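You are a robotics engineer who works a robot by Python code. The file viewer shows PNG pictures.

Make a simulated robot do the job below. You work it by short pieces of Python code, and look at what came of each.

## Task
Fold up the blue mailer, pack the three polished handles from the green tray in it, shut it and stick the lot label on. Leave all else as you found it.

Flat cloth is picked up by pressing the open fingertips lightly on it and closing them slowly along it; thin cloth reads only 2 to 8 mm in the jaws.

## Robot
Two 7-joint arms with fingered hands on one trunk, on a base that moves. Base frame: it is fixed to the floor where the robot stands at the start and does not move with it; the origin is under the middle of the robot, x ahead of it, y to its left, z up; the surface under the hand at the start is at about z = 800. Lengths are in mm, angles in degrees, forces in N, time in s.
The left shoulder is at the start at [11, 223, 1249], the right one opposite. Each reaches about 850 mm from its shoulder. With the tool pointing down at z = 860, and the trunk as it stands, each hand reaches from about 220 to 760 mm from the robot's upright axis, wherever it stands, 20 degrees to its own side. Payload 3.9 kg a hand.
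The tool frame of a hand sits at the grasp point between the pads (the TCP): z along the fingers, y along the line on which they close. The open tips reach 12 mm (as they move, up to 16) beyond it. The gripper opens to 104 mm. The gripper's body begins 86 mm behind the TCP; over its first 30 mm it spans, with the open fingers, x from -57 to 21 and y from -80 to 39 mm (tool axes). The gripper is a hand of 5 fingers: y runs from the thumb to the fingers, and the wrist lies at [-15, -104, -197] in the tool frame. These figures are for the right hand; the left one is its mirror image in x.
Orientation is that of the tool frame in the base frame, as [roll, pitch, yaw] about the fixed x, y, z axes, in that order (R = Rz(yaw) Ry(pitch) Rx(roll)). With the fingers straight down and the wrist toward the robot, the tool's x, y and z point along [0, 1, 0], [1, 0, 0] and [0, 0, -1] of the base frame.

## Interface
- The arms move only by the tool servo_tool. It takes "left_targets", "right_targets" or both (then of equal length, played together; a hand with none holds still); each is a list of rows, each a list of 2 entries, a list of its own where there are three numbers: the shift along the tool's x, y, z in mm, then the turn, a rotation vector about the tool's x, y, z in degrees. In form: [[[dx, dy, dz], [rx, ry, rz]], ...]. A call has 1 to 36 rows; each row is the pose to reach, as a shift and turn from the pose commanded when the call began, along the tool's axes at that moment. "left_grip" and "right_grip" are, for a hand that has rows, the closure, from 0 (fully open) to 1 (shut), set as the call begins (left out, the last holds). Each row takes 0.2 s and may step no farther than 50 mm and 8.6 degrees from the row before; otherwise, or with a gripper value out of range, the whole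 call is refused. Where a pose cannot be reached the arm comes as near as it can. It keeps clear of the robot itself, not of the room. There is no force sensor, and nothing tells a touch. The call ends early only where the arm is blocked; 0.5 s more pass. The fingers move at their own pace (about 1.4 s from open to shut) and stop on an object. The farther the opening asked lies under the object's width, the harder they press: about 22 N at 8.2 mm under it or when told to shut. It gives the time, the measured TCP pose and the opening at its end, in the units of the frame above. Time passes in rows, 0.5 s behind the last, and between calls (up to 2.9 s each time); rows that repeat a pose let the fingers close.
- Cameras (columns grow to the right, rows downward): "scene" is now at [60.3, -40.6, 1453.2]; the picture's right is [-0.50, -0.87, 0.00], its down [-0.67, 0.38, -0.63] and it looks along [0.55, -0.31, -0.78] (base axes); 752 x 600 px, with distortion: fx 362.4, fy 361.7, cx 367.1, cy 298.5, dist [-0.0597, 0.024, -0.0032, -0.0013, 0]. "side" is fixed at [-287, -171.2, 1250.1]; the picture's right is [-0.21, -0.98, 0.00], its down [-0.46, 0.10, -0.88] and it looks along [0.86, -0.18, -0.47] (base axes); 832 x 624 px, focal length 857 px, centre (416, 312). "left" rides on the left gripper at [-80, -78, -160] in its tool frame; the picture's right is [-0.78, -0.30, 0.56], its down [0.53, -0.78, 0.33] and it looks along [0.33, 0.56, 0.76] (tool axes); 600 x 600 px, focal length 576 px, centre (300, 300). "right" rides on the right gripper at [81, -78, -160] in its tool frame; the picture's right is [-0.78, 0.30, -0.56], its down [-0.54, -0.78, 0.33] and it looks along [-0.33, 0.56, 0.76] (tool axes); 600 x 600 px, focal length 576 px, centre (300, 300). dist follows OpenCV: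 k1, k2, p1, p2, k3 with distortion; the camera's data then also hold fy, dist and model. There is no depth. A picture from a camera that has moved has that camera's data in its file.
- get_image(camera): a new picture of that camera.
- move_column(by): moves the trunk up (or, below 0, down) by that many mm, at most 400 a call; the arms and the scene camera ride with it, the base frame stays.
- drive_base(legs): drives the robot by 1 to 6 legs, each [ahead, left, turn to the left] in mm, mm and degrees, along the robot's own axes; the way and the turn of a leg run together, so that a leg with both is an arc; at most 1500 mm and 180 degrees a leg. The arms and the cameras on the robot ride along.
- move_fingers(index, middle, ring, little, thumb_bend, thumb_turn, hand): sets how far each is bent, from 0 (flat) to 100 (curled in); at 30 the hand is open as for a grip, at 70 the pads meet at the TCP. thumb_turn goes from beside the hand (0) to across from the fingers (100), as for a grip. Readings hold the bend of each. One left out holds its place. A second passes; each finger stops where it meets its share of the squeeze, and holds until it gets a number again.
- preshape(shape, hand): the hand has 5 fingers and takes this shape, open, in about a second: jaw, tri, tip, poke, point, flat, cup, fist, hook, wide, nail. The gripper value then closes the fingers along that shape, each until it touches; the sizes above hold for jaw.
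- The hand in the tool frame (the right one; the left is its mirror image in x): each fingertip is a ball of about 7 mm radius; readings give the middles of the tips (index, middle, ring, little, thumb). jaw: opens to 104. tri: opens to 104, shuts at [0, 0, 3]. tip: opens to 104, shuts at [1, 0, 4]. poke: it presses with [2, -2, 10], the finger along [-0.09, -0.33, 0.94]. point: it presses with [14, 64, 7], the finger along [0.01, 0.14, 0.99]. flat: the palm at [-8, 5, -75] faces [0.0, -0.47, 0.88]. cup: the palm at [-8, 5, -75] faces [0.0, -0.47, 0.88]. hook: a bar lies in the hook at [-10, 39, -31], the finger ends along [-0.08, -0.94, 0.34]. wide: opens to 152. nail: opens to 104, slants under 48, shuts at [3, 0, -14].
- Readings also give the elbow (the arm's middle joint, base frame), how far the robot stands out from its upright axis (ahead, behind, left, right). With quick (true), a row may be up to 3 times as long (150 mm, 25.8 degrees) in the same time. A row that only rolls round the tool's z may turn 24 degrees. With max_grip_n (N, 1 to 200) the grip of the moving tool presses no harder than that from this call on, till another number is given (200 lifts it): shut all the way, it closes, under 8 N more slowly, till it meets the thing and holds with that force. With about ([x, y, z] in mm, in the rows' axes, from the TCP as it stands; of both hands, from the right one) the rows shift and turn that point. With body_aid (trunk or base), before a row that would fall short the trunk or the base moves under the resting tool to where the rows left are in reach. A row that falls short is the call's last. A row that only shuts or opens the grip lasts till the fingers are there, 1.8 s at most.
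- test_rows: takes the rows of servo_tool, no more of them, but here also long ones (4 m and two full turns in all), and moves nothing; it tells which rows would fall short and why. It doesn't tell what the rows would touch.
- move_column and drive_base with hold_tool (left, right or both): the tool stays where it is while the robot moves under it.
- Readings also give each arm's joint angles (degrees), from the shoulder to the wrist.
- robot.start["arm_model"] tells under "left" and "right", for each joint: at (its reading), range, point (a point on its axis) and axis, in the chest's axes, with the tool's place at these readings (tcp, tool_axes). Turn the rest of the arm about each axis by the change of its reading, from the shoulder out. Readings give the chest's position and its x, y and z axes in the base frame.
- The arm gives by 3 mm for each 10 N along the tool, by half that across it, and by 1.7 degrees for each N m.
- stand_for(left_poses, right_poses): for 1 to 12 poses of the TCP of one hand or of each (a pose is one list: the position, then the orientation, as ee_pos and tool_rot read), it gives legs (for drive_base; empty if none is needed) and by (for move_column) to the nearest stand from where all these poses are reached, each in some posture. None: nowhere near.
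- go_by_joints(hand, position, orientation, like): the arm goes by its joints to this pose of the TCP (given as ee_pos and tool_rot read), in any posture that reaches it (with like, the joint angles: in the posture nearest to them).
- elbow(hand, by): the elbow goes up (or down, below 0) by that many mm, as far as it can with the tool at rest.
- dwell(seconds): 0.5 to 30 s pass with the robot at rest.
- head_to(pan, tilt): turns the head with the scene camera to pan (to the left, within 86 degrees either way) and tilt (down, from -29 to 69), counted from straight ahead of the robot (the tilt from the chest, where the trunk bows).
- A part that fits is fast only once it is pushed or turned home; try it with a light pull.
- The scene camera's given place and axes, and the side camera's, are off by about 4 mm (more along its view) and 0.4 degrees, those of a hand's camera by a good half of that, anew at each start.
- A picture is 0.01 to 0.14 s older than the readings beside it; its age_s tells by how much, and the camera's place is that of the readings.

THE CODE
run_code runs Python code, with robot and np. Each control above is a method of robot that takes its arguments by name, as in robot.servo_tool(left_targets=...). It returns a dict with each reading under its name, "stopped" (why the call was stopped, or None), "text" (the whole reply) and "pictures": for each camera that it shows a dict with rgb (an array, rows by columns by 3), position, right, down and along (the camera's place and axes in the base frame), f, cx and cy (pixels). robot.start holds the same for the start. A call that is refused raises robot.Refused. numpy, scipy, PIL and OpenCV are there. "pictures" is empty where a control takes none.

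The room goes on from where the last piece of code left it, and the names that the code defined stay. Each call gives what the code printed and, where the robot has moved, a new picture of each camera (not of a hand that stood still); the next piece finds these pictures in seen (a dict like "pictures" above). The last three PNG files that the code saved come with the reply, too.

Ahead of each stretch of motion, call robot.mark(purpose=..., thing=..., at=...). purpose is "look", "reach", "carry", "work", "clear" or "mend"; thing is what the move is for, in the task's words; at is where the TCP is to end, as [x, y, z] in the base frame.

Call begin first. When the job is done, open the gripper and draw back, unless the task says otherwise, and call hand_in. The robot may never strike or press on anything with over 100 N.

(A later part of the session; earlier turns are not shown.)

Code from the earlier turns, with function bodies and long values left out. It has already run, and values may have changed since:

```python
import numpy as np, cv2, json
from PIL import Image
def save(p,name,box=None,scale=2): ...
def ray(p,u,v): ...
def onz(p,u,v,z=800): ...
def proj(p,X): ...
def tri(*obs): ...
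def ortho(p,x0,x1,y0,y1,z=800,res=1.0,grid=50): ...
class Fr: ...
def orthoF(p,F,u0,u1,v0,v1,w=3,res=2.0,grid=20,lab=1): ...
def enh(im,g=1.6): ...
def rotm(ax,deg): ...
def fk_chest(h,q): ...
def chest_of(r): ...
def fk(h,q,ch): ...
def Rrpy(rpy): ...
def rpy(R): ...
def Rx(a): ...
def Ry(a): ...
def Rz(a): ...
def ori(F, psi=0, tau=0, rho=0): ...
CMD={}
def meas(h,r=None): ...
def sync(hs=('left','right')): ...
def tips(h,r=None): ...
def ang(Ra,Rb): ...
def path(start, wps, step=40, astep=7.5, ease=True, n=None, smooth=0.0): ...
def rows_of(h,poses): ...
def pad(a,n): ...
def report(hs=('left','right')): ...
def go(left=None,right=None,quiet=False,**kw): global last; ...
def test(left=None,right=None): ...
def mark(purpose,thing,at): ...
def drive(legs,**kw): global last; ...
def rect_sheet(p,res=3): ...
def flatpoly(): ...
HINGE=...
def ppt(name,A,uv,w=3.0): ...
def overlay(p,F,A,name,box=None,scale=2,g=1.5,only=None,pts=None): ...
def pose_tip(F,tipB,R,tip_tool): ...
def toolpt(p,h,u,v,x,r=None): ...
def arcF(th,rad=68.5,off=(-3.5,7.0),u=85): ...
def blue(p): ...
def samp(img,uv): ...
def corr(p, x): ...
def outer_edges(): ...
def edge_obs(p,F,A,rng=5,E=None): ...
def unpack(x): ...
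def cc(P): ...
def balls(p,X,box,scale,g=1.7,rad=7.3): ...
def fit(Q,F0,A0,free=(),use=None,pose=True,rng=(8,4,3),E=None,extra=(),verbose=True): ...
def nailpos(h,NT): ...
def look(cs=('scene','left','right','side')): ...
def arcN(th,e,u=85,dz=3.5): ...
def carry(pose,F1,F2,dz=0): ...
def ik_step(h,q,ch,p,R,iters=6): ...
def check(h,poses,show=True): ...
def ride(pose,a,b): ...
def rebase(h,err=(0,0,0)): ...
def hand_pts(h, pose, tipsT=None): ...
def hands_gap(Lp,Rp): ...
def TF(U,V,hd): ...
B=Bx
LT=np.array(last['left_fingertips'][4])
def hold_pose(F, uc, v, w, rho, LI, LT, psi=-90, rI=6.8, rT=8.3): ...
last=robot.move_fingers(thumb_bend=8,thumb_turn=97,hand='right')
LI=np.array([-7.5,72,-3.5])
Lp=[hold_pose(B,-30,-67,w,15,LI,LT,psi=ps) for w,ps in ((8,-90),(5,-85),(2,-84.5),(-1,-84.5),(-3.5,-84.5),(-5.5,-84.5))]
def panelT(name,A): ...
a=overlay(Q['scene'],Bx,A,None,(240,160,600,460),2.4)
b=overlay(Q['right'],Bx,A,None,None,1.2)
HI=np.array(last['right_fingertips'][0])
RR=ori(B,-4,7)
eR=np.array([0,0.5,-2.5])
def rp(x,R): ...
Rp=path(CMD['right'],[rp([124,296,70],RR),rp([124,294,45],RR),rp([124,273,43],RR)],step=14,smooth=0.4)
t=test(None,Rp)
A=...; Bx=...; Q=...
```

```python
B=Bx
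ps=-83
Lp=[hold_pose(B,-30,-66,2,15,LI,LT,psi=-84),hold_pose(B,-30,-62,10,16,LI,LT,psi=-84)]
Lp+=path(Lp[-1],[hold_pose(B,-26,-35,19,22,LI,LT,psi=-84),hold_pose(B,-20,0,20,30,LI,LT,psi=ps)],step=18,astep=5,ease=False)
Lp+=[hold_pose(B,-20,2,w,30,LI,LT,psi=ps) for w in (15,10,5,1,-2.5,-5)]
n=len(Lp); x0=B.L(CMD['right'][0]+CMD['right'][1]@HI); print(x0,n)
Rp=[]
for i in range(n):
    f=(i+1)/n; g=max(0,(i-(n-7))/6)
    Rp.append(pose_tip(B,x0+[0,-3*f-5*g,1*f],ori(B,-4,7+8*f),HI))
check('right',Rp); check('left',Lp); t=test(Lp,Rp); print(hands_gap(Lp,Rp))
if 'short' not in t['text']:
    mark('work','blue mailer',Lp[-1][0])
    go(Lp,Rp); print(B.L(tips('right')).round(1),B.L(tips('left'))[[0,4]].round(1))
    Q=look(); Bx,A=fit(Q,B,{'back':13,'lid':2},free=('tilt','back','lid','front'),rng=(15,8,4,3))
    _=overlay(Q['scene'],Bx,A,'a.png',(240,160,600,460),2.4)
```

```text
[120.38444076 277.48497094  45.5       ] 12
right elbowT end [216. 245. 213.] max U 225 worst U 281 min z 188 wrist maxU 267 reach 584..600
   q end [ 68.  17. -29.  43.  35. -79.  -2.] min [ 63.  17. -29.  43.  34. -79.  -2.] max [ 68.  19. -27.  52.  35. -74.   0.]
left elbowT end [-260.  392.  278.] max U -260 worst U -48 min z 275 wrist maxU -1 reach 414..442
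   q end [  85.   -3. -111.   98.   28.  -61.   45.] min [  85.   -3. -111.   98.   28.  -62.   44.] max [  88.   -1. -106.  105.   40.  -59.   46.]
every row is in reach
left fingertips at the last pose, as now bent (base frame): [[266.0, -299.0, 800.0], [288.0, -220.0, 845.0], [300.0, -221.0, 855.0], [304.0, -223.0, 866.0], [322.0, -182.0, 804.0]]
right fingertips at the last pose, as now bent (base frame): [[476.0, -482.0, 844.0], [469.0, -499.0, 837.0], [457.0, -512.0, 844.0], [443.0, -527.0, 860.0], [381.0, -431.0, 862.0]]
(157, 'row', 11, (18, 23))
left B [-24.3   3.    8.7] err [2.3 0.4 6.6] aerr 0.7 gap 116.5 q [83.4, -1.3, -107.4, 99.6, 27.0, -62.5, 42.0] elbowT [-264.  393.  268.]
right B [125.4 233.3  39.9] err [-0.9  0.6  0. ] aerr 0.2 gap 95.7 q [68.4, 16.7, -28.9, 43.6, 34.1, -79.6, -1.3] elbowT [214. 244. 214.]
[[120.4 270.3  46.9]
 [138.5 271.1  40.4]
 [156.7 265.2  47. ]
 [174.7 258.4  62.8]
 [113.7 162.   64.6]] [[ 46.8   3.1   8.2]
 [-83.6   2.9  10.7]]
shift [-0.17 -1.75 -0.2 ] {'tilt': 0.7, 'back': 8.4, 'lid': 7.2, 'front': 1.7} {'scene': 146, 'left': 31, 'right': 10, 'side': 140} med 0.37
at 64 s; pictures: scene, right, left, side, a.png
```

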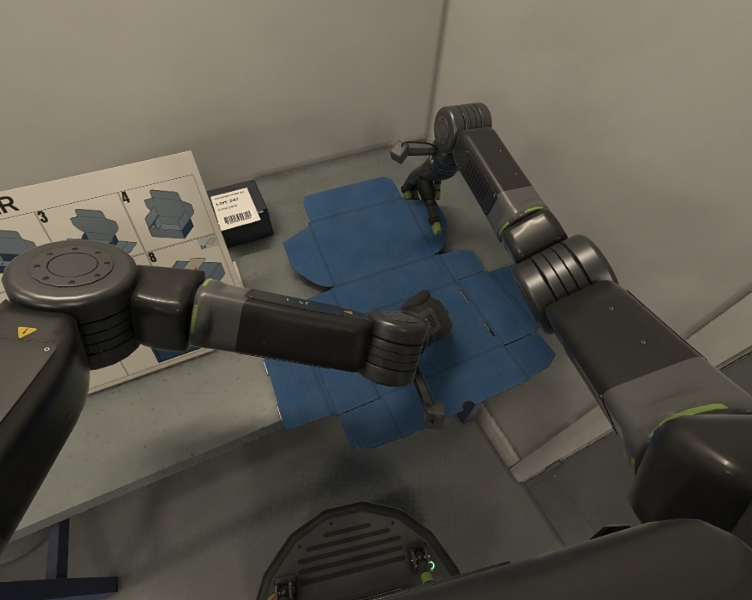

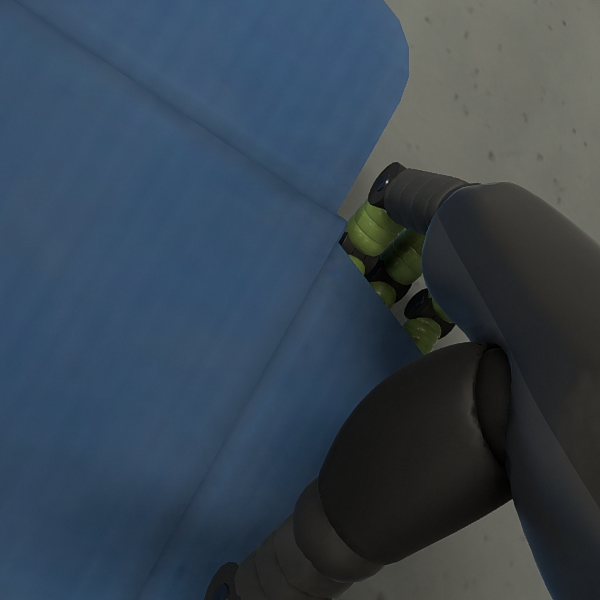

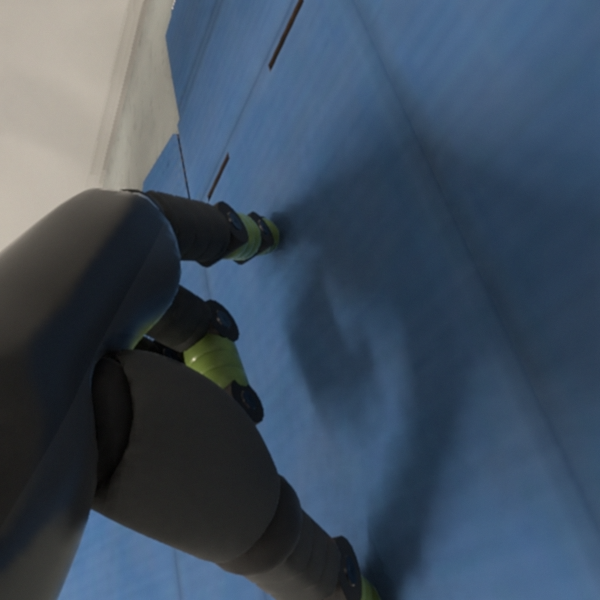

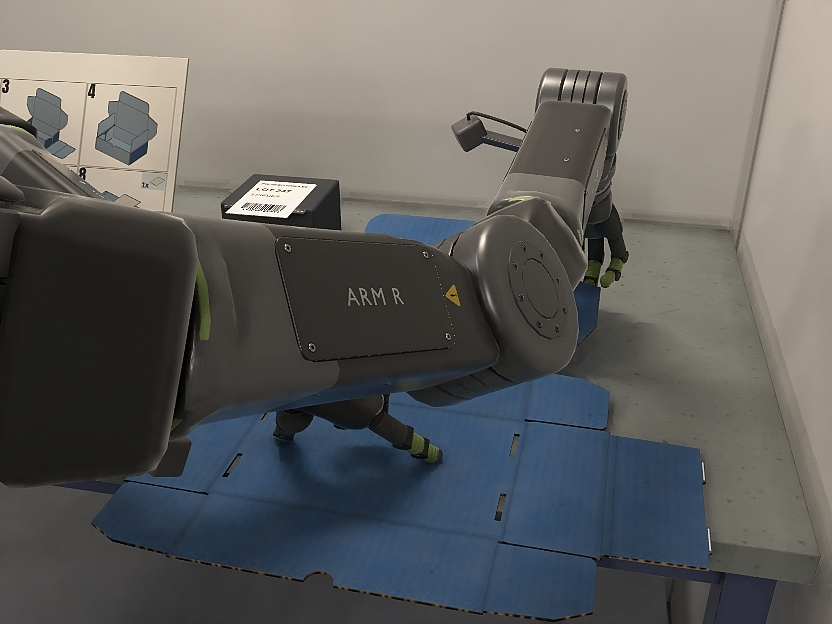

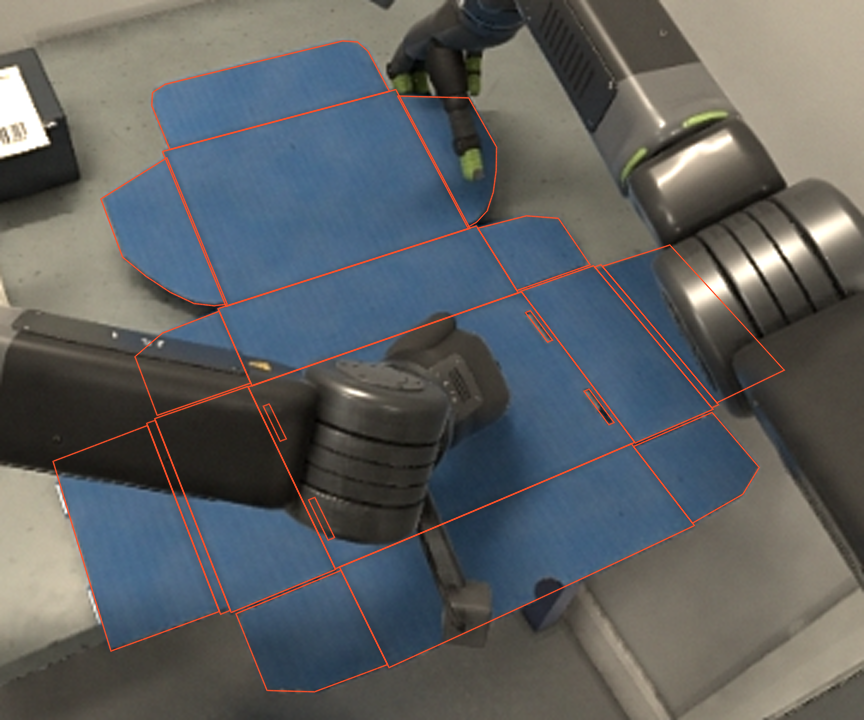

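```python
B=Bx
x0=B.L(CMD['right'][0]+CMD['right'][1]@HI); r0=np.hypot(x0[1]-77,x0[2]-1.5); a0=np.degrees(np.arctan2(x0[2]-1.5,x0[1]-77)); print(x0,r0,a0)
def arcB(a,r,u=122): return [u,77+r*np.cos(np.radians(a)),1.5+r*np.sin(np.radians(a))]
angs=a0+np.array([2,6,12,18,24,30,36,40,42])
Rp=[pose_tip(B,arcB(a,r0-4*(a-a0)/42,x0[0]),ori(B,-4,15-8*(a-a0)/42),HI) for a in angs]
check('right',Rp); t=test(None,Rp)
if 'short' not in t['text']:
    mark('work','blue mailer',Rp[-1][0])
    go(None,Rp); print(B.L(tips('right')).round(1)); report(['left'])
    Q=look(); Bx,A=fit(Q,B,{'back':48,'lid':14},free=('tilt','back','lid','front'),rng=(20,15,8,4,3),use=['scene','side'])
    _=overlay(Q['scene'],Bx,A,'a.png',(240,160,600,460),2.4)
```

```text
[119.60798169 271.64994945  46.5       ] 199.7838902903913 13.017190567339254
right elbowT end [274. 182. 183.] max U 274 worst U 350 min z 183 wrist maxU 267 reach 491..596
   q end [ 59.  30. -21.  85.  40. -98.  10.] min [ 59.  18. -28.  46.  34. -98.  -1.] max [ 68.  30. -21.  85.  40. -81.  10.]
every row is in reach
right fingertips at the last pose, as now bent (base frame): [[402.0, -447.0, 959.0], [396.0, -464.0, 953.0], [382.0, -478.0, 959.0], [366.0, -490.0, 974.0], [305.0, -394.0, 962.0]]
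right B [124.4 155.7 148.3] err [-1.2  2.  -2. ] aerr 0.3 gap 95.9 q [59.0, 30.4, -22.2, 85.5, 40.0, -97.8, 10.9] elbowT [275. 180. 185.]
[[119.4 191.4 160.6]
 [137.6 193.  154.4]
 [155.7 186.6 159. ]
 [173.6 177.1 174.9]
 [112.5  81.6 162.2]]
left B [-24.1   4.6   8.6] err [2.3 0.5 6.5] aerr 0.7 gap 116.9 q [83.3, -1.3, -107.4, 99.5, 27.1, -62.5, 41.9] elbowT [-264.  393.  268.]
shift [ 0.97 -0.14 -0.39] {'tilt': 0.0, 'back': 47.7, 'lid': 12.6, 'front': 0.5} {'scene': 159, 'side': 95} med 0.26
at 66 s; pictures: scene, right, side, a.png
```

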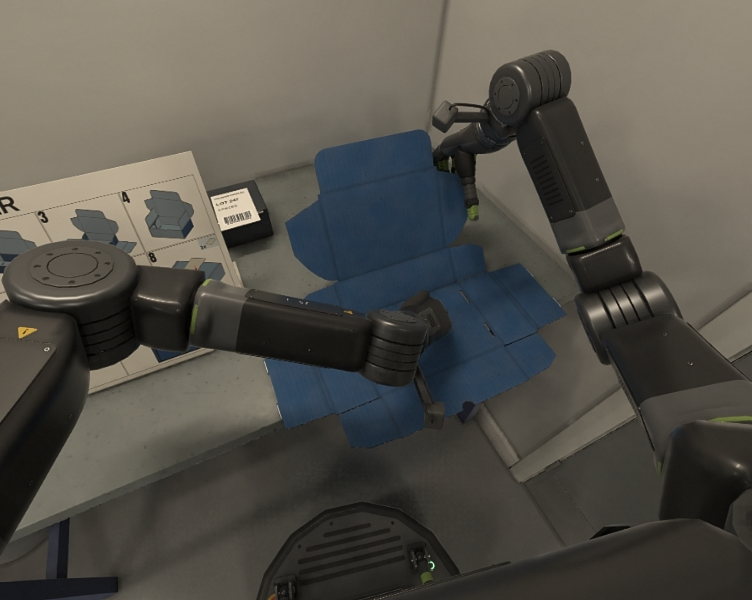

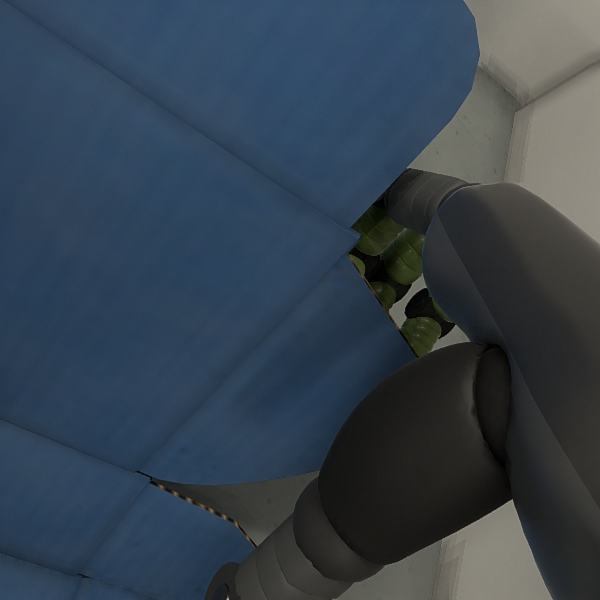

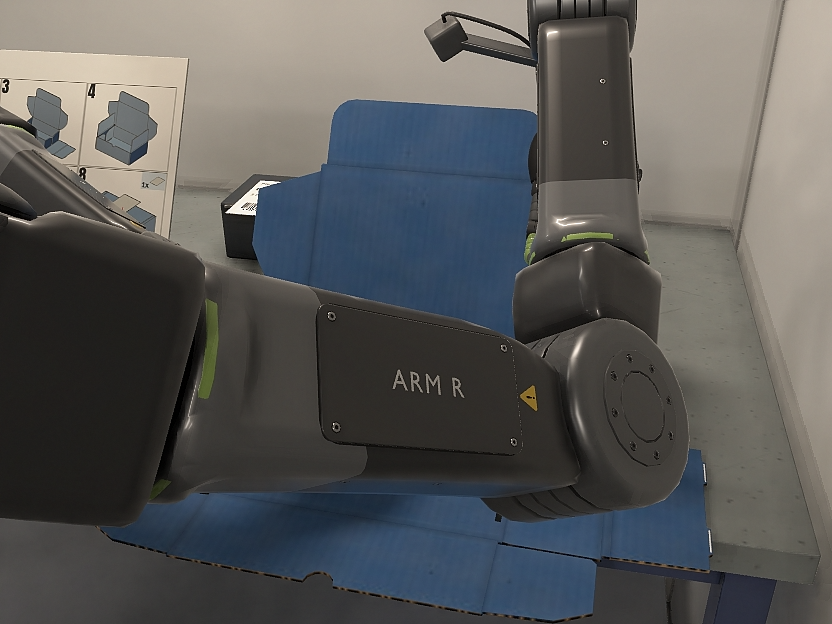

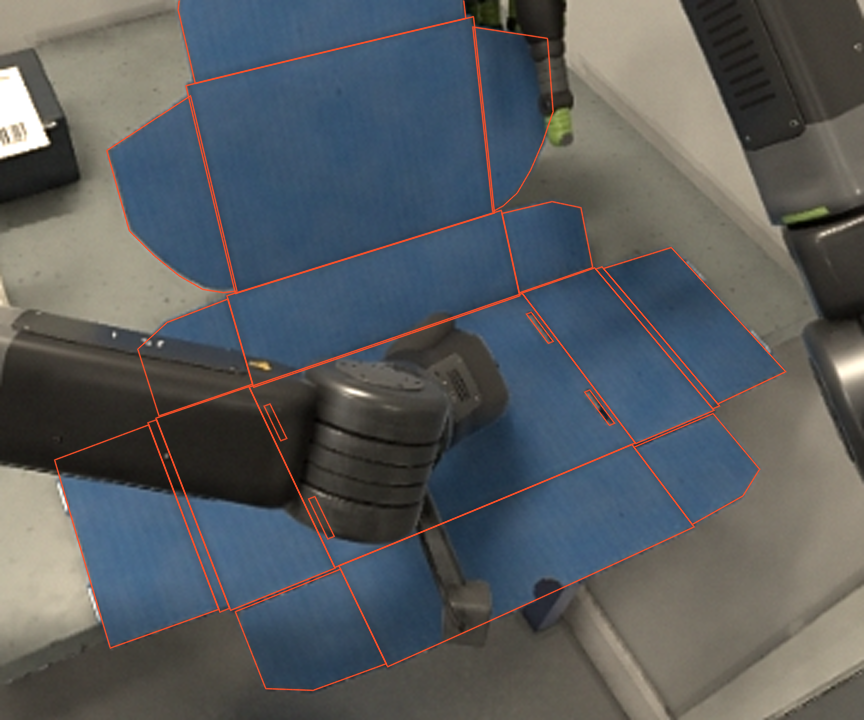

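```python
B=Bx
x0=B.L(CMD['right'][0]+CMD['right'][1]@HI); r0=np.hypot(x0[1]-77,x0[2]-1.5); a0=np.degrees(np.arctan2(x0[2]-1.5,x0[1]-77)); print(x0,r0,a0)
angs=[58,64,72,80,88,96,103,109,114,116.5]
def bp(a,dr=0): 
    f=np.clip((a-a0)/(116.5-a0),0,1); return pose_tip(B,arcB(a,r0-5*f+dr,x0[0]+8*f),ori(B,-4,7-19*f),HI)
Rp=[bp(a) for a in angs]
check('right',Rp); t=test(None,Rp); print(hands_gap([CMD['left']],Rp))
if 'short' not in t['text']:
    mark('work','blue mailer',Rp[-1][0])
    go(None,Rp); print(B.L(tips('right')).round(1)); report(['left'])
    Q=look(); Bx,A=fit(Q,B,{'back':110,'lid':13},free=('tilt','back','lid','front'),rng=(20,15,8,4,3),use=['scene','side'])
    a=overlay(Q['scene'],Bx,A,None,(220,160,600,480),2.2); b=overlay(Q['side'],Bx,A,None,None,704/624)
    Image.fromarray(np.hstack([a,b[:704]])).save('a.png')
```

```text
[117.34300143 190.18918982 161.91045945] 196.32449718111542 54.792354805651186
right elbowT end [301. -39. 108.] max U 319 worst U 392 min z 108 wrist maxU 260 reach 270..478
   q end [  9.  45.  18. 137.  50. -89.  17.] min [   9.   32.  -21.   89.   41. -101.   12.] max [ 58.  47.  18. 137.  50. -89.  20.]
every row is in reach
right fingertips at the last pose, as now bent (base frame): [[220.0, -367.0, 970.0], [215.0, -385.0, 965.0], [200.0, -398.0, 968.0], [180.0, -408.0, 981.0], [128.0, -316.0, 937.0]]
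(122, 'row', 3, (9, 23))
right B [128.4 -36.3 148.3] err [-3.3  1.9 -2. ] aerr 0.4 gap 95.6 q [9.6, 44.7, 16.7, 137.2, 48.2, -90.1, 17.3] elbowT [300. -37. 108.]
[[ 122.9   -6.5  171.3]
 [ 141.3   -3.   166.4]
 [ 158.6  -11.1  170.5]
 [ 176.7  -24.9  181.9]
 [ 116.3 -110.9  137.4]]
left B [-25.7   3.1   8.4] err [ 1.7 -1.   6.3] aerr 0.3 gap 122.2 q [83.3, -1.7, -107.7, 99.2, 27.3, -62.7, 41.7] elbowT [-268.  389.  267.]
shift [ 0.62 -2.14 -1.45] {'tilt': 0.1, 'back': 113.0, 'lid': 7.5, 'front': 0.9} {'scene': 132, 'side': 76} med 0.42
at 69 s; pictures: scene, right, left, side, a.png
```

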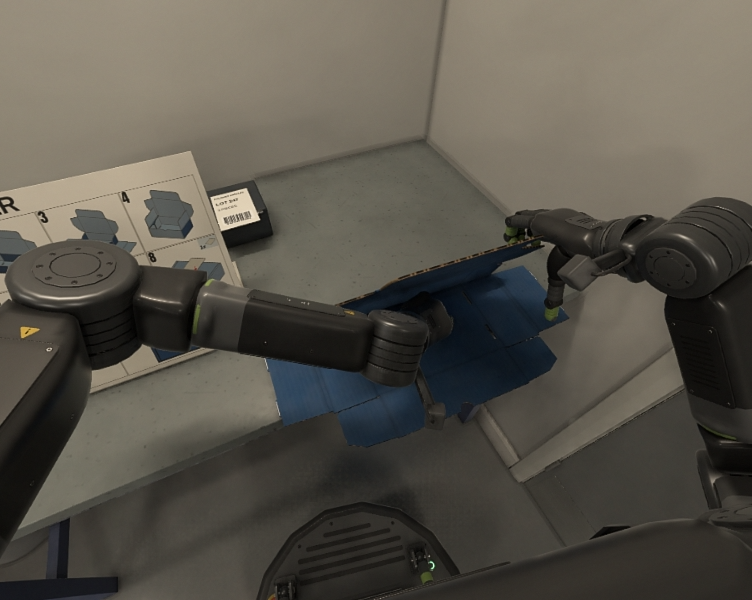

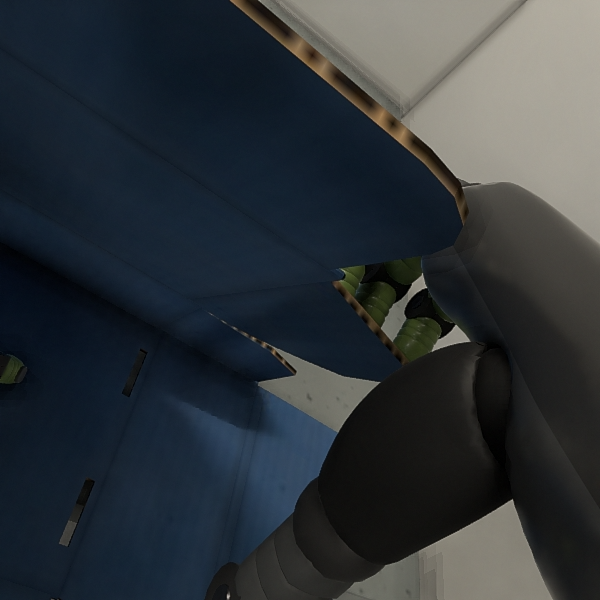

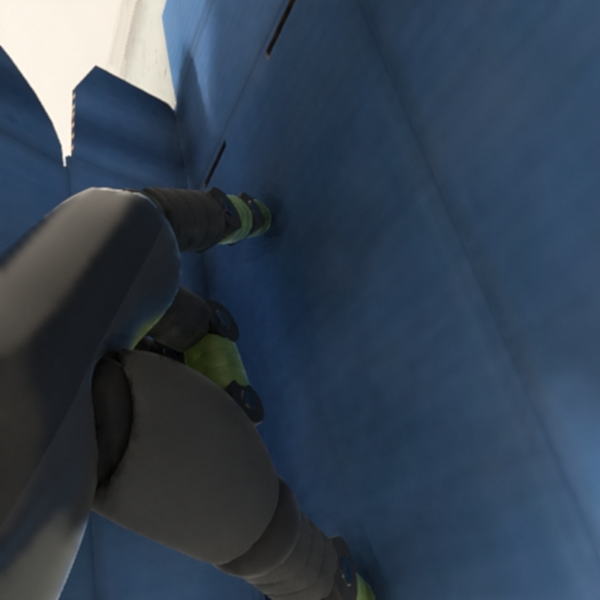

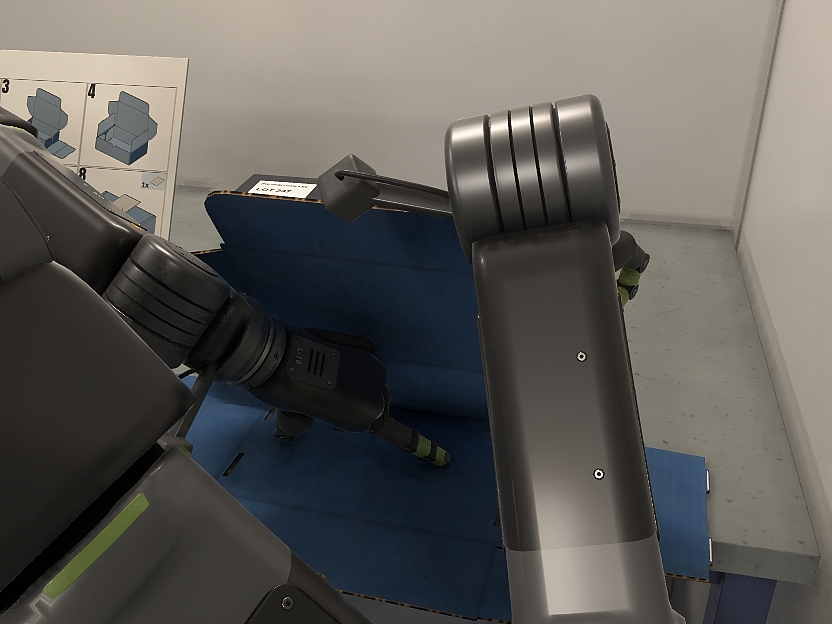

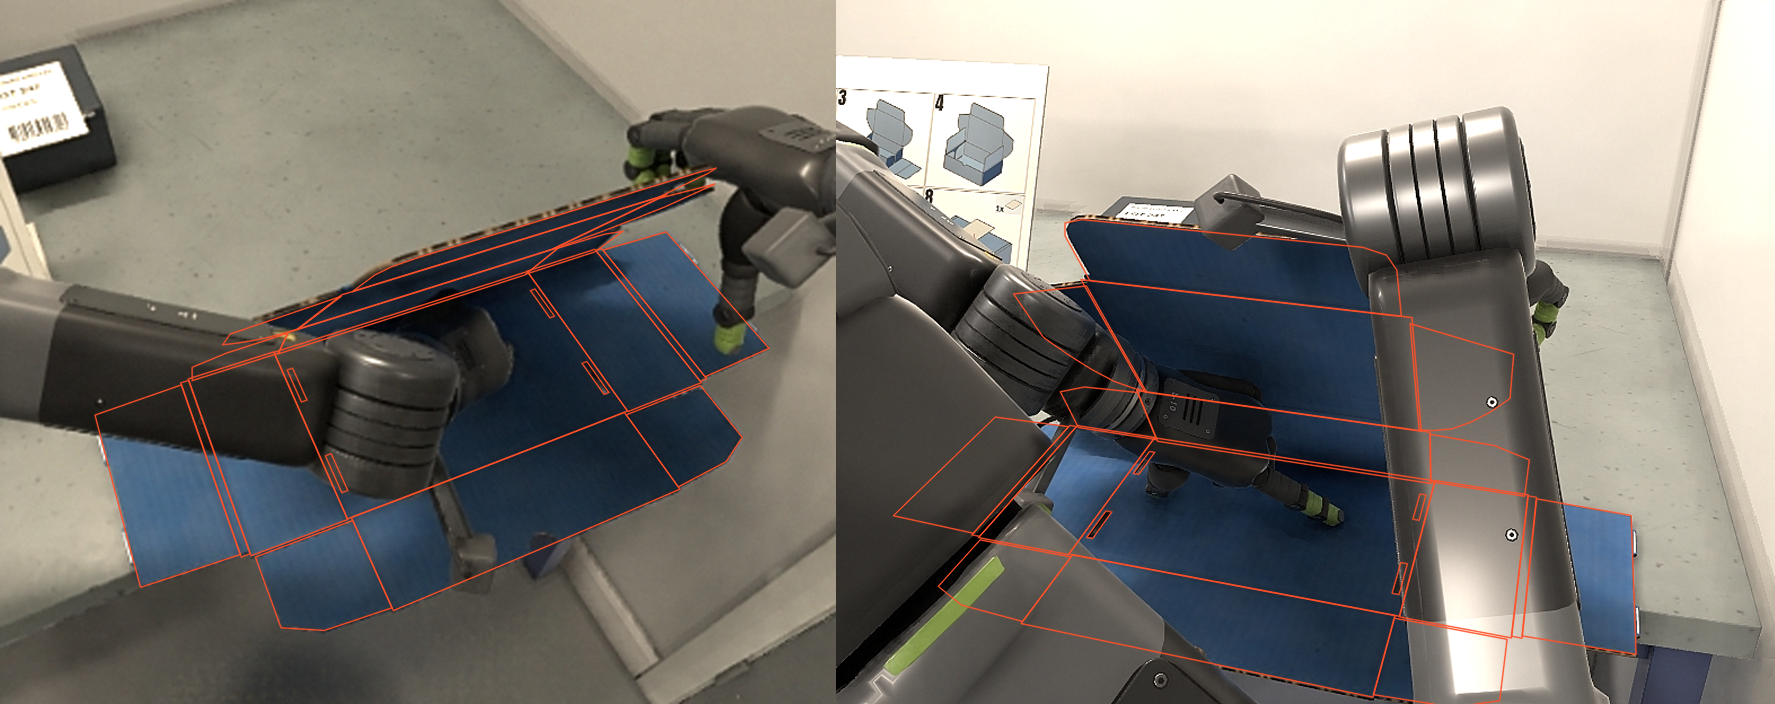

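```python
B=Bx
x0=B.L(CMD['right'][0]+CMD['right'][1]@HI); r1=np.hypot(x0[1]-77,x0[2]-1.5); a1=np.degrees(np.arctan2(x0[2]-1.5,x0[1]-77)); print(x0,r1,a1)
Rp=[pose_tip(B,arcB(a,r1+3*(a1-a)/35,x0[0]+2*(a1-a)/35),ori(B,-3,-12+(a1-a)*0.2),HI) for a in (112,106,99,92,86,81,79)]
check('right',Rp)
mark('clear','blue mailer',Rp[-1][0])
go(None,Rp)
Q=look(); Bx,A=fit(Q,B,{'back':90,'lid':0},free=('back','lid','front'),rng=(25,15,8,4,3),use=['scene','side','right'])
a=overlay(Q['scene'],Bx,A,None,(220,120,600,460),2.0); b=overlay(Q['side'],Bx,A,None,None,680/624)
Image.fromarray(np.hstack([a,b[:680]])).save('a.png'); print(B.L(tips('right')).round(1))
```

```text
[124.84382316  -3.05864363 172.72286674] 189.0149637358672 115.05937126879027
right elbowT end [314.  90. 154.] max U 321 worst U 391 min z 113 wrist maxU 264 reach 279..387
   q end [ 42.  42. -10. 112.  45. -95.  17.] min [ 13.  42. -10. 112.  45. -95.  17.] max [ 42.  47.  15. 135.  49. -91.  20.]
right B [132.6  82.3 169.4] err [-1.1  1.  -2.2] aerr 0.2 gap 95.7 q [42.4, 41.3, -9.8, 112.1, 44.5, -95.6, 17.0] elbowT [310.  95. 152.]
shift [ 0.65  0.05 -0.  ] {'back': 78.5, 'lid': 3.7, 'front': -0.7} {'scene': 167, 'side': 52, 'right': 38} med 0.38
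[[126.7 114.8 188.4]
 [144.9 117.9 182.9]
 [162.5 110.8 187.7]
 [181.   98.9 200.4]
 [122.    6.7 168.3]]
at 71 s; pictures: scene, right, side, a.png
```

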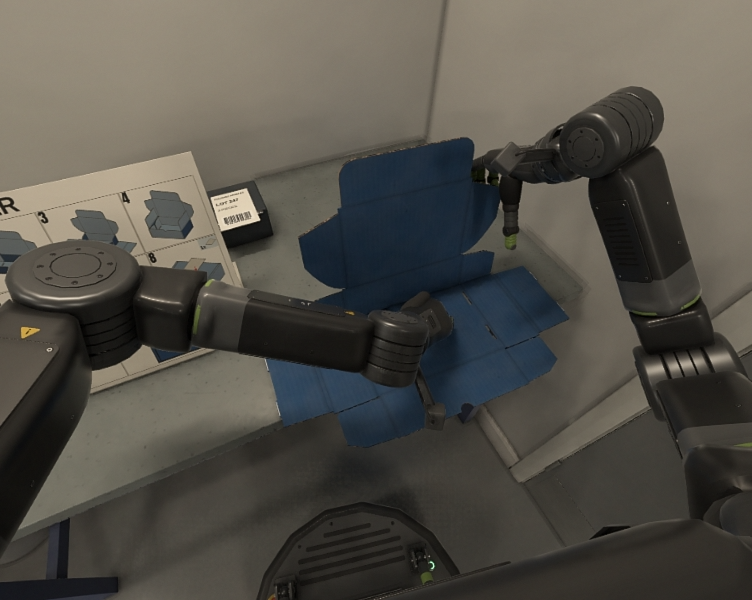

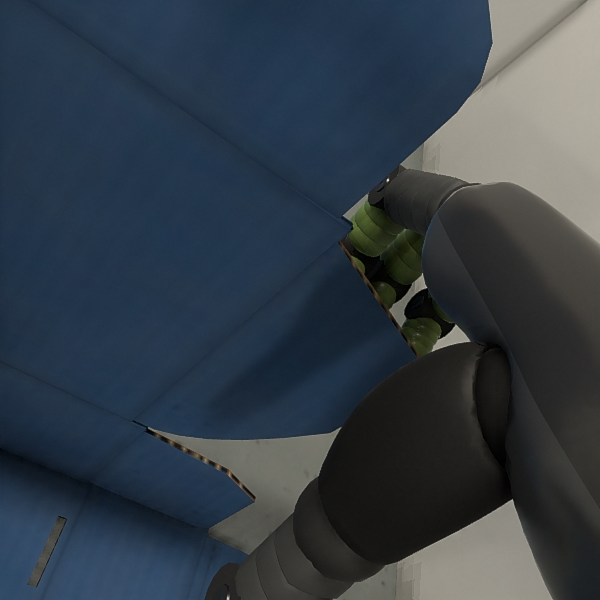

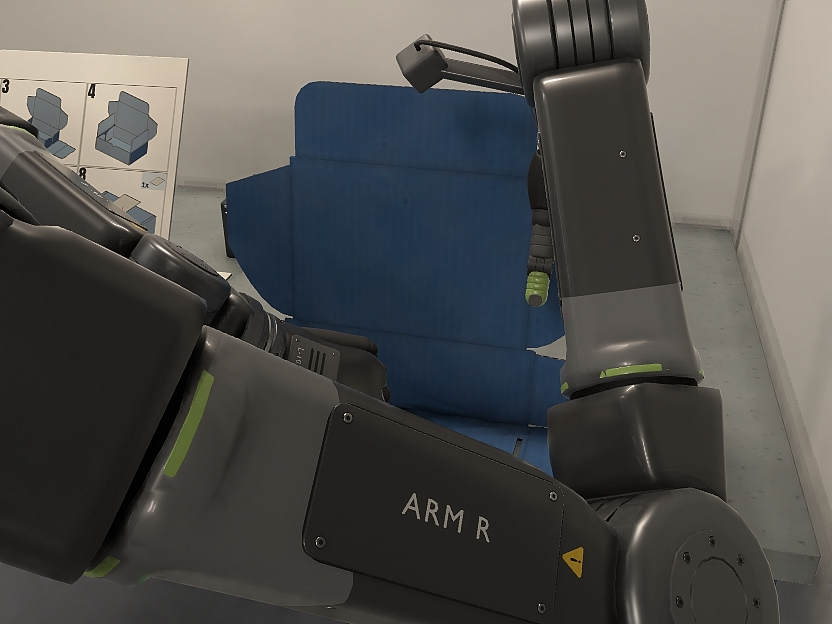

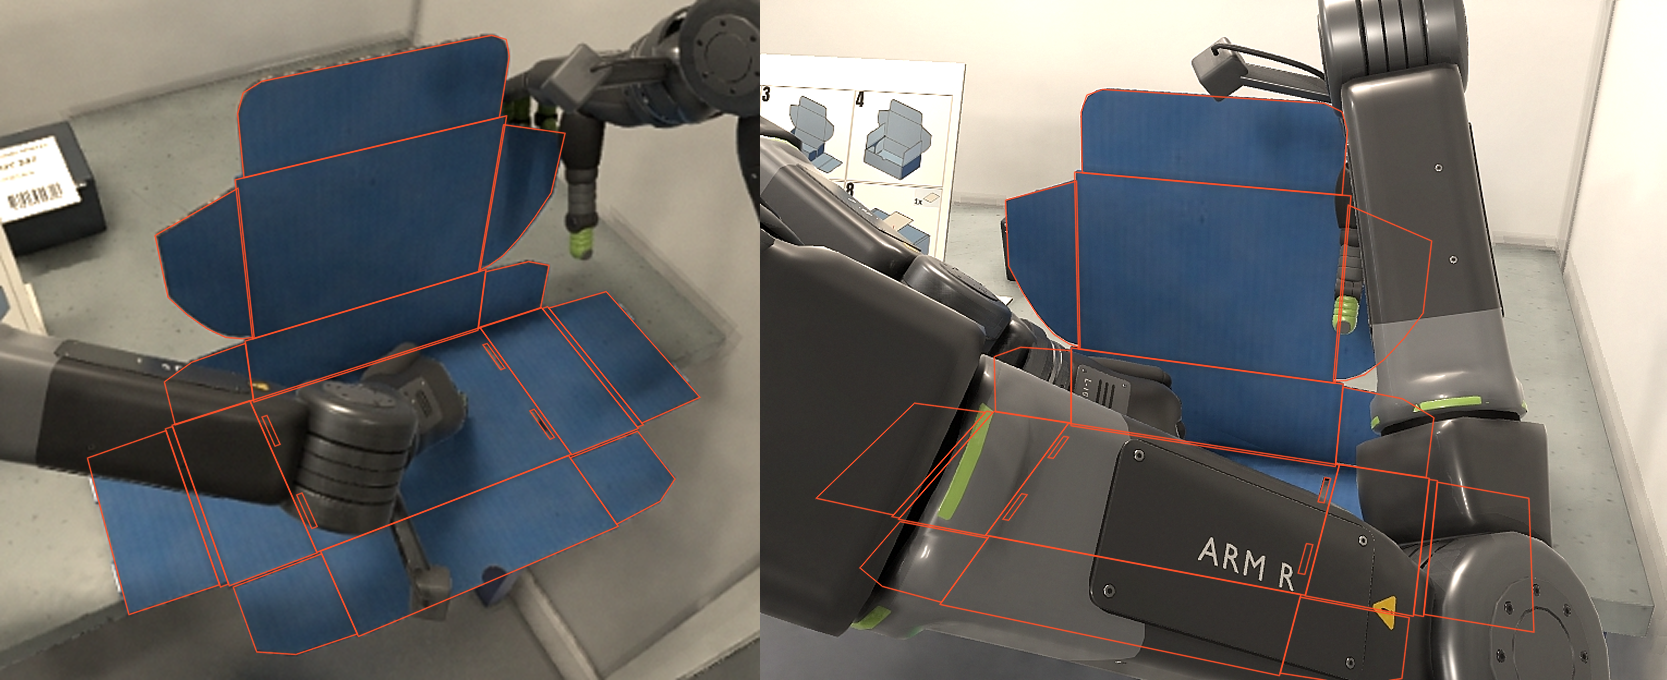

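```python
B=Bx
x0=B.L(CMD['right'][0]+CMD['right'][1]@HI); print(x0)
LI=np.array([-7.5,72,-3.5])
RL=ori(B,-60,7)
p0=CMD['left']
Lp=[p0]*3+path(p0,[(p0[0]+[0,0,30],p0[1]),pose_tip(B,[-212,5,35],RL,LI)],smooth=0.8)+[pose_tip(B,[-212,8,w],RL,LI) for w in (22,12,6,2.5)]
Rp=[pose_tip(B,arcB(a,194+(79-a)*0.15,x0[0]),ori(B,-3,-5+(79-a)*0.5),HI) for a in (75,70,66,64)]
check('left',Lp); t=test(Lp,Rp)
if 'short' not in t['text']:
    mark('reach','blue mailer',Lp[-1][0])
    go(Lp,Rp)
    Q=look(); Bx,A=fit(Q,B,{'back':66,'lid':0},free=('back','lid','front'),rng=(25,15,8,4,3),use=['scene','side','right'])
    _=overlay(Q['scene'],Bx,A,'a.png',(200,120,600,460),2.4); print(B.L(tips('right')).round(1),B.L(tips('left')).round(1))
```

```text
[126.25501097 113.60888841 190.07624297]
left elbowT end [-525.  372.  282.] max U -266 worst U -41 min z 264 wrist maxU -1 reach 294..441
   q end [  83.   45. -104.  129.   48.  -56.   45.] min [  83.   -2. -108.   99.   27.  -66.   41.] max [  87.   46. -102.  132.   54.  -56.   48.]
every row is in reach
left fingertips at the last pose, as now bent (base frame): [[382.0, -82.0, 805.0], [397.0, 5.0, 853.0], [411.0, 8.0, 856.0], [421.0, 6.0, 863.0], [394.0, 55.0, 814.0]]
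right fingertips at the last pose, as now bent (base frame): [[366.0, -445.0, 975.0], [360.0, -462.0, 969.0], [346.0, -476.0, 975.0], [329.0, -487.0, 989.0], [271.0, -391.0, 970.0]]
left B [-275.7  -19.9   12.6] err [2.3 1.6 4.8] aerr 0.5 gap 120.7 q [82.7, 45.4, -102.5, 129.4, 49.1, -56.0, 44.9] elbowT [-528.  368.  281.]
right B [132.2 129.6 162.2] err [-0.8  1.1 -1.4] aerr 0.1 gap 95.7 q [53.5, 35.9, -18.0, 96.4, 42.5, -97.6, 13.2] elbowT [297. 146. 171.]
shift [-0.31 -0.55  0.01] {'back': 70.4, 'lid': 0.7, 'front': 0.8} {'scene': 196, 'side': 71, 'right': 22} med 0.41
[[126.4 164.3 177.2]
 [144.5 166.7 171.2]
 [161.6 159.4 177.3]
 [180.7 149.9 190.8]
 [121.6  54.5 170.4]] [[-204.1    9.6    9.4]
 [-286.7  -16.1   57.9]
 [-296.5   -4.4   61.1]
 [-300.3    4.8   68.8]
 [-327.9  -43.4   17.9]]
at 75 s; pictures: scene, right, left, side, a.png
```

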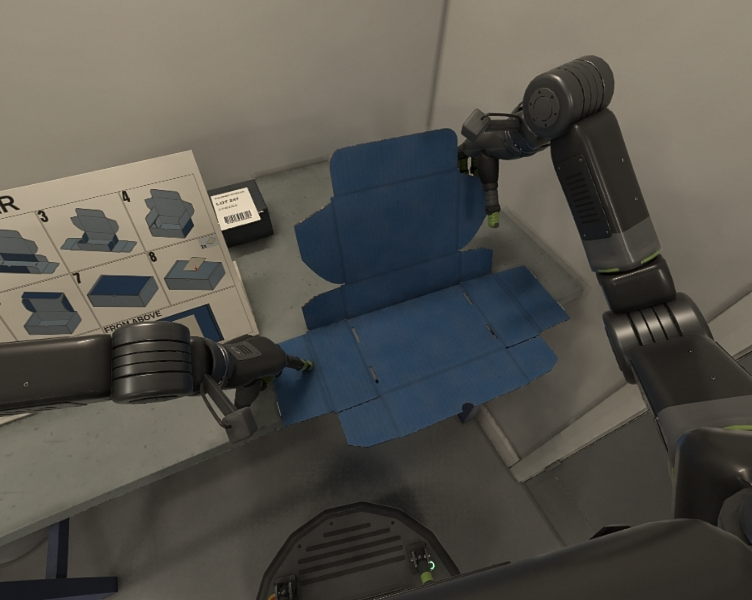

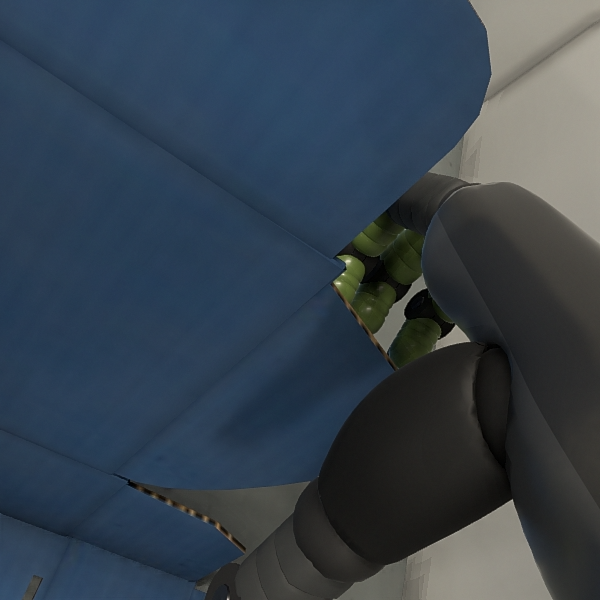

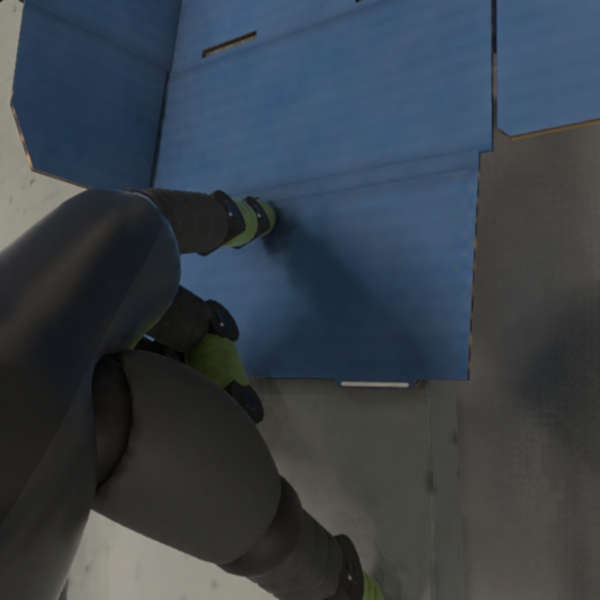

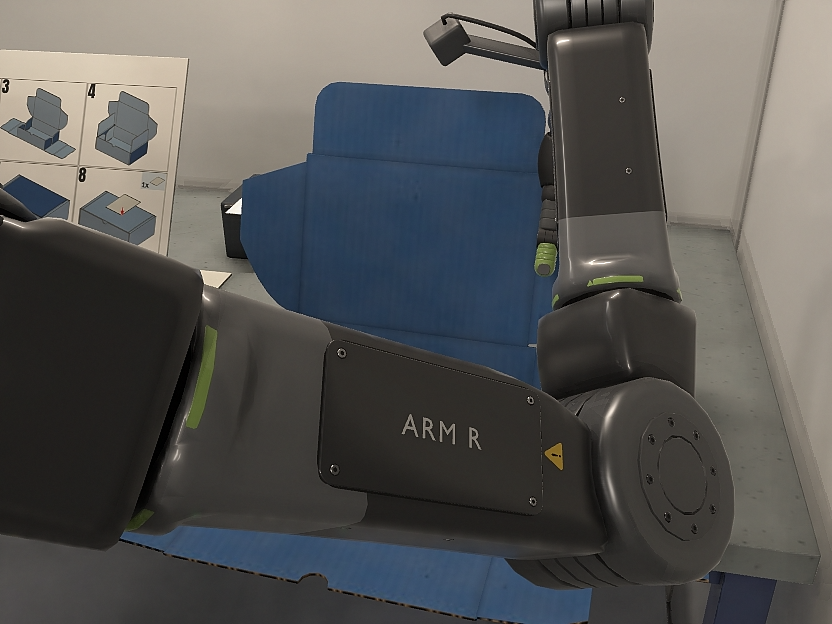

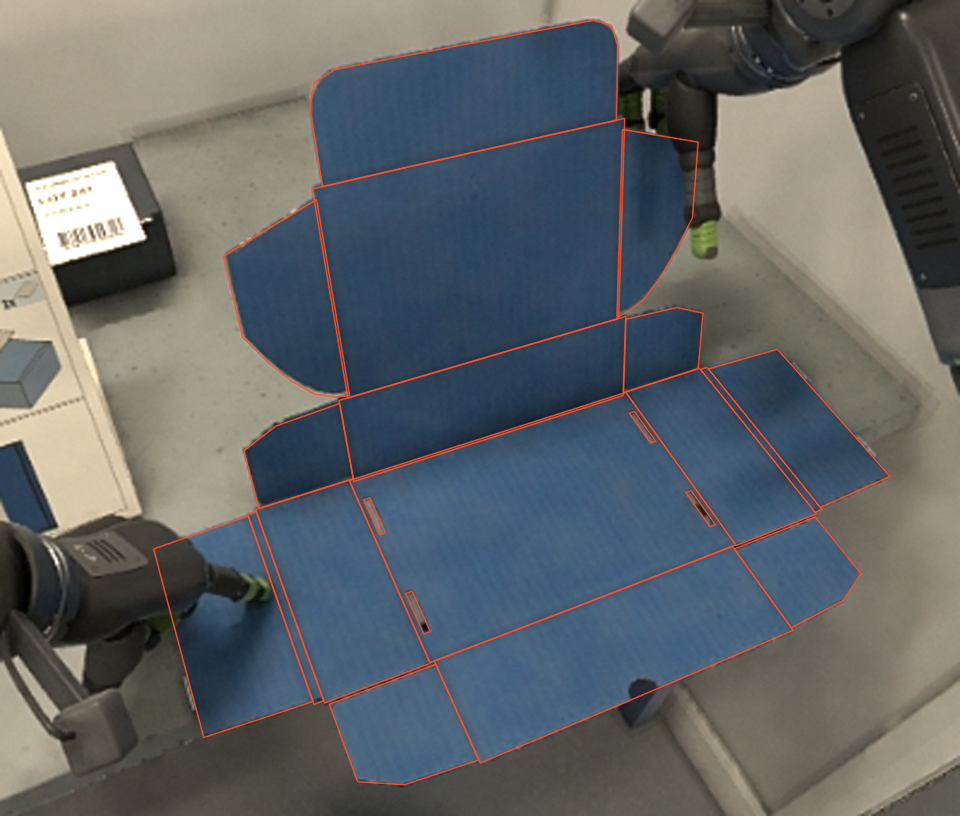

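```python
B=Bx
x0=B.L(CMD['right'][0]+CMD['right'][1]@HI); print(x0)
def bp(a):
    f=np.clip((a-100)/45,0,1); g=np.clip((a-64)/50,0,1)
    return pose_tip(B,arcB(a,195-6*g-3*f,127),ori(B,-3+55*f,2.5-12*g+4*f),HI)
allp=[bp(a) for a in (68,75,84,93,101,106,111,116,121,126,131,136,140,143,145)]
o=check('right',allp); t=test(None,allp); print(o[:,[0,3,4,7,13]].round())
Rp=allp[:9]
p0=CMD['left']; Lp=[(p0[0]-B.u*2-[0,0,2.5],p0[1])]
if 'short' not in t['text']:
    mark('work','blue mailer',allp[-1][0])
    go(Lp,Rp)
    Q=look(); Bx,A=fit(Q,B,{'back':115,'lid':13},free=('back','lid','tilt'),rng=(25,15,8,4,3),use=['scene','side','left'])
    _=overlay(Q['scene'],Bx,A,'a.png',(200,160,620,460),2.4); print(B.L(tips('right')).round(1))
```

```text
[126.57993235 163.56610044 177.88833159]
right elbowT end [311. -68. 127.] max U 324 worst U 389 min z 126 wrist maxU 378 reach 320..437
   q end [  2.  49.  25. 113.  91. -95. -47.] min [  2.  38. -16. 100.  44. -99. -47.] max [ 51.  50.  27. 127.  91. -88.  19.]
every row is in reach
right fingertips at the last pose, as now bent (base frame): [[154.0, -336.0, 905.0], [166.0, -350.0, 899.0], [168.0, -370.0, 905.0], [166.0, -391.0, 918.0], [57.0, -383.0, 885.0]]
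[[301. 374. 270. 437. -98.]
 [308. 380. 267. 412. -99.]
 [316. 386. 265. 379. -99.]
 [322. 389. 262. 347. -98.]
 [323. 388. 263. 322. -95.]
 [324. 385. 278. 320. -92.]
 [321. 382. 294. 321. -89.]
 [317. 378. 310. 326. -88.]
 [315. 375. 325. 334. -88.]
 [313. 374. 338. 343. -89.]
 [311. 373. 351. 353. -90.]
 [311. 374. 362. 363. -92.]
 [310. 375. 369. 372. -93.]
 [311. 376. 375. 379. -94.]
 [311. 377. 378. 383. -95.]]
left B [-275.3  -20.4   10.2] err [4.4 0.5 4.9] aerr 1.1 gap 121.4 q [81.9, 45.8, -102.6, 129.4, 48.0, -55.3, 45.0] elbowT [-530.  370.  278.]
right B [146.3 -44.5 140.4] err [-0.5  0.5 -1.8] aerr 0.4 gap 95.7 q [8.5, 47.9, 23.5, 124.2, 73.8, -89.0, -12.5] elbowT [311. -46. 122.]
shift [-0.   -2.6  -1.04] {'back': 117.6, 'lid': 7.9, 'tilt': -0.2} {'scene': 146, 'side': 122, 'left': 32} med 0.54
[[ 127.   -18.   160.7]
 [ 142.2   -7.8  156.1]
 [ 161.1   -7.9  160.9]
 [ 183.3  -10.3  172.7]
 [ 170.2 -117.8  136.2]]
at 78 s; pictures: scene, right, side, a.png
```

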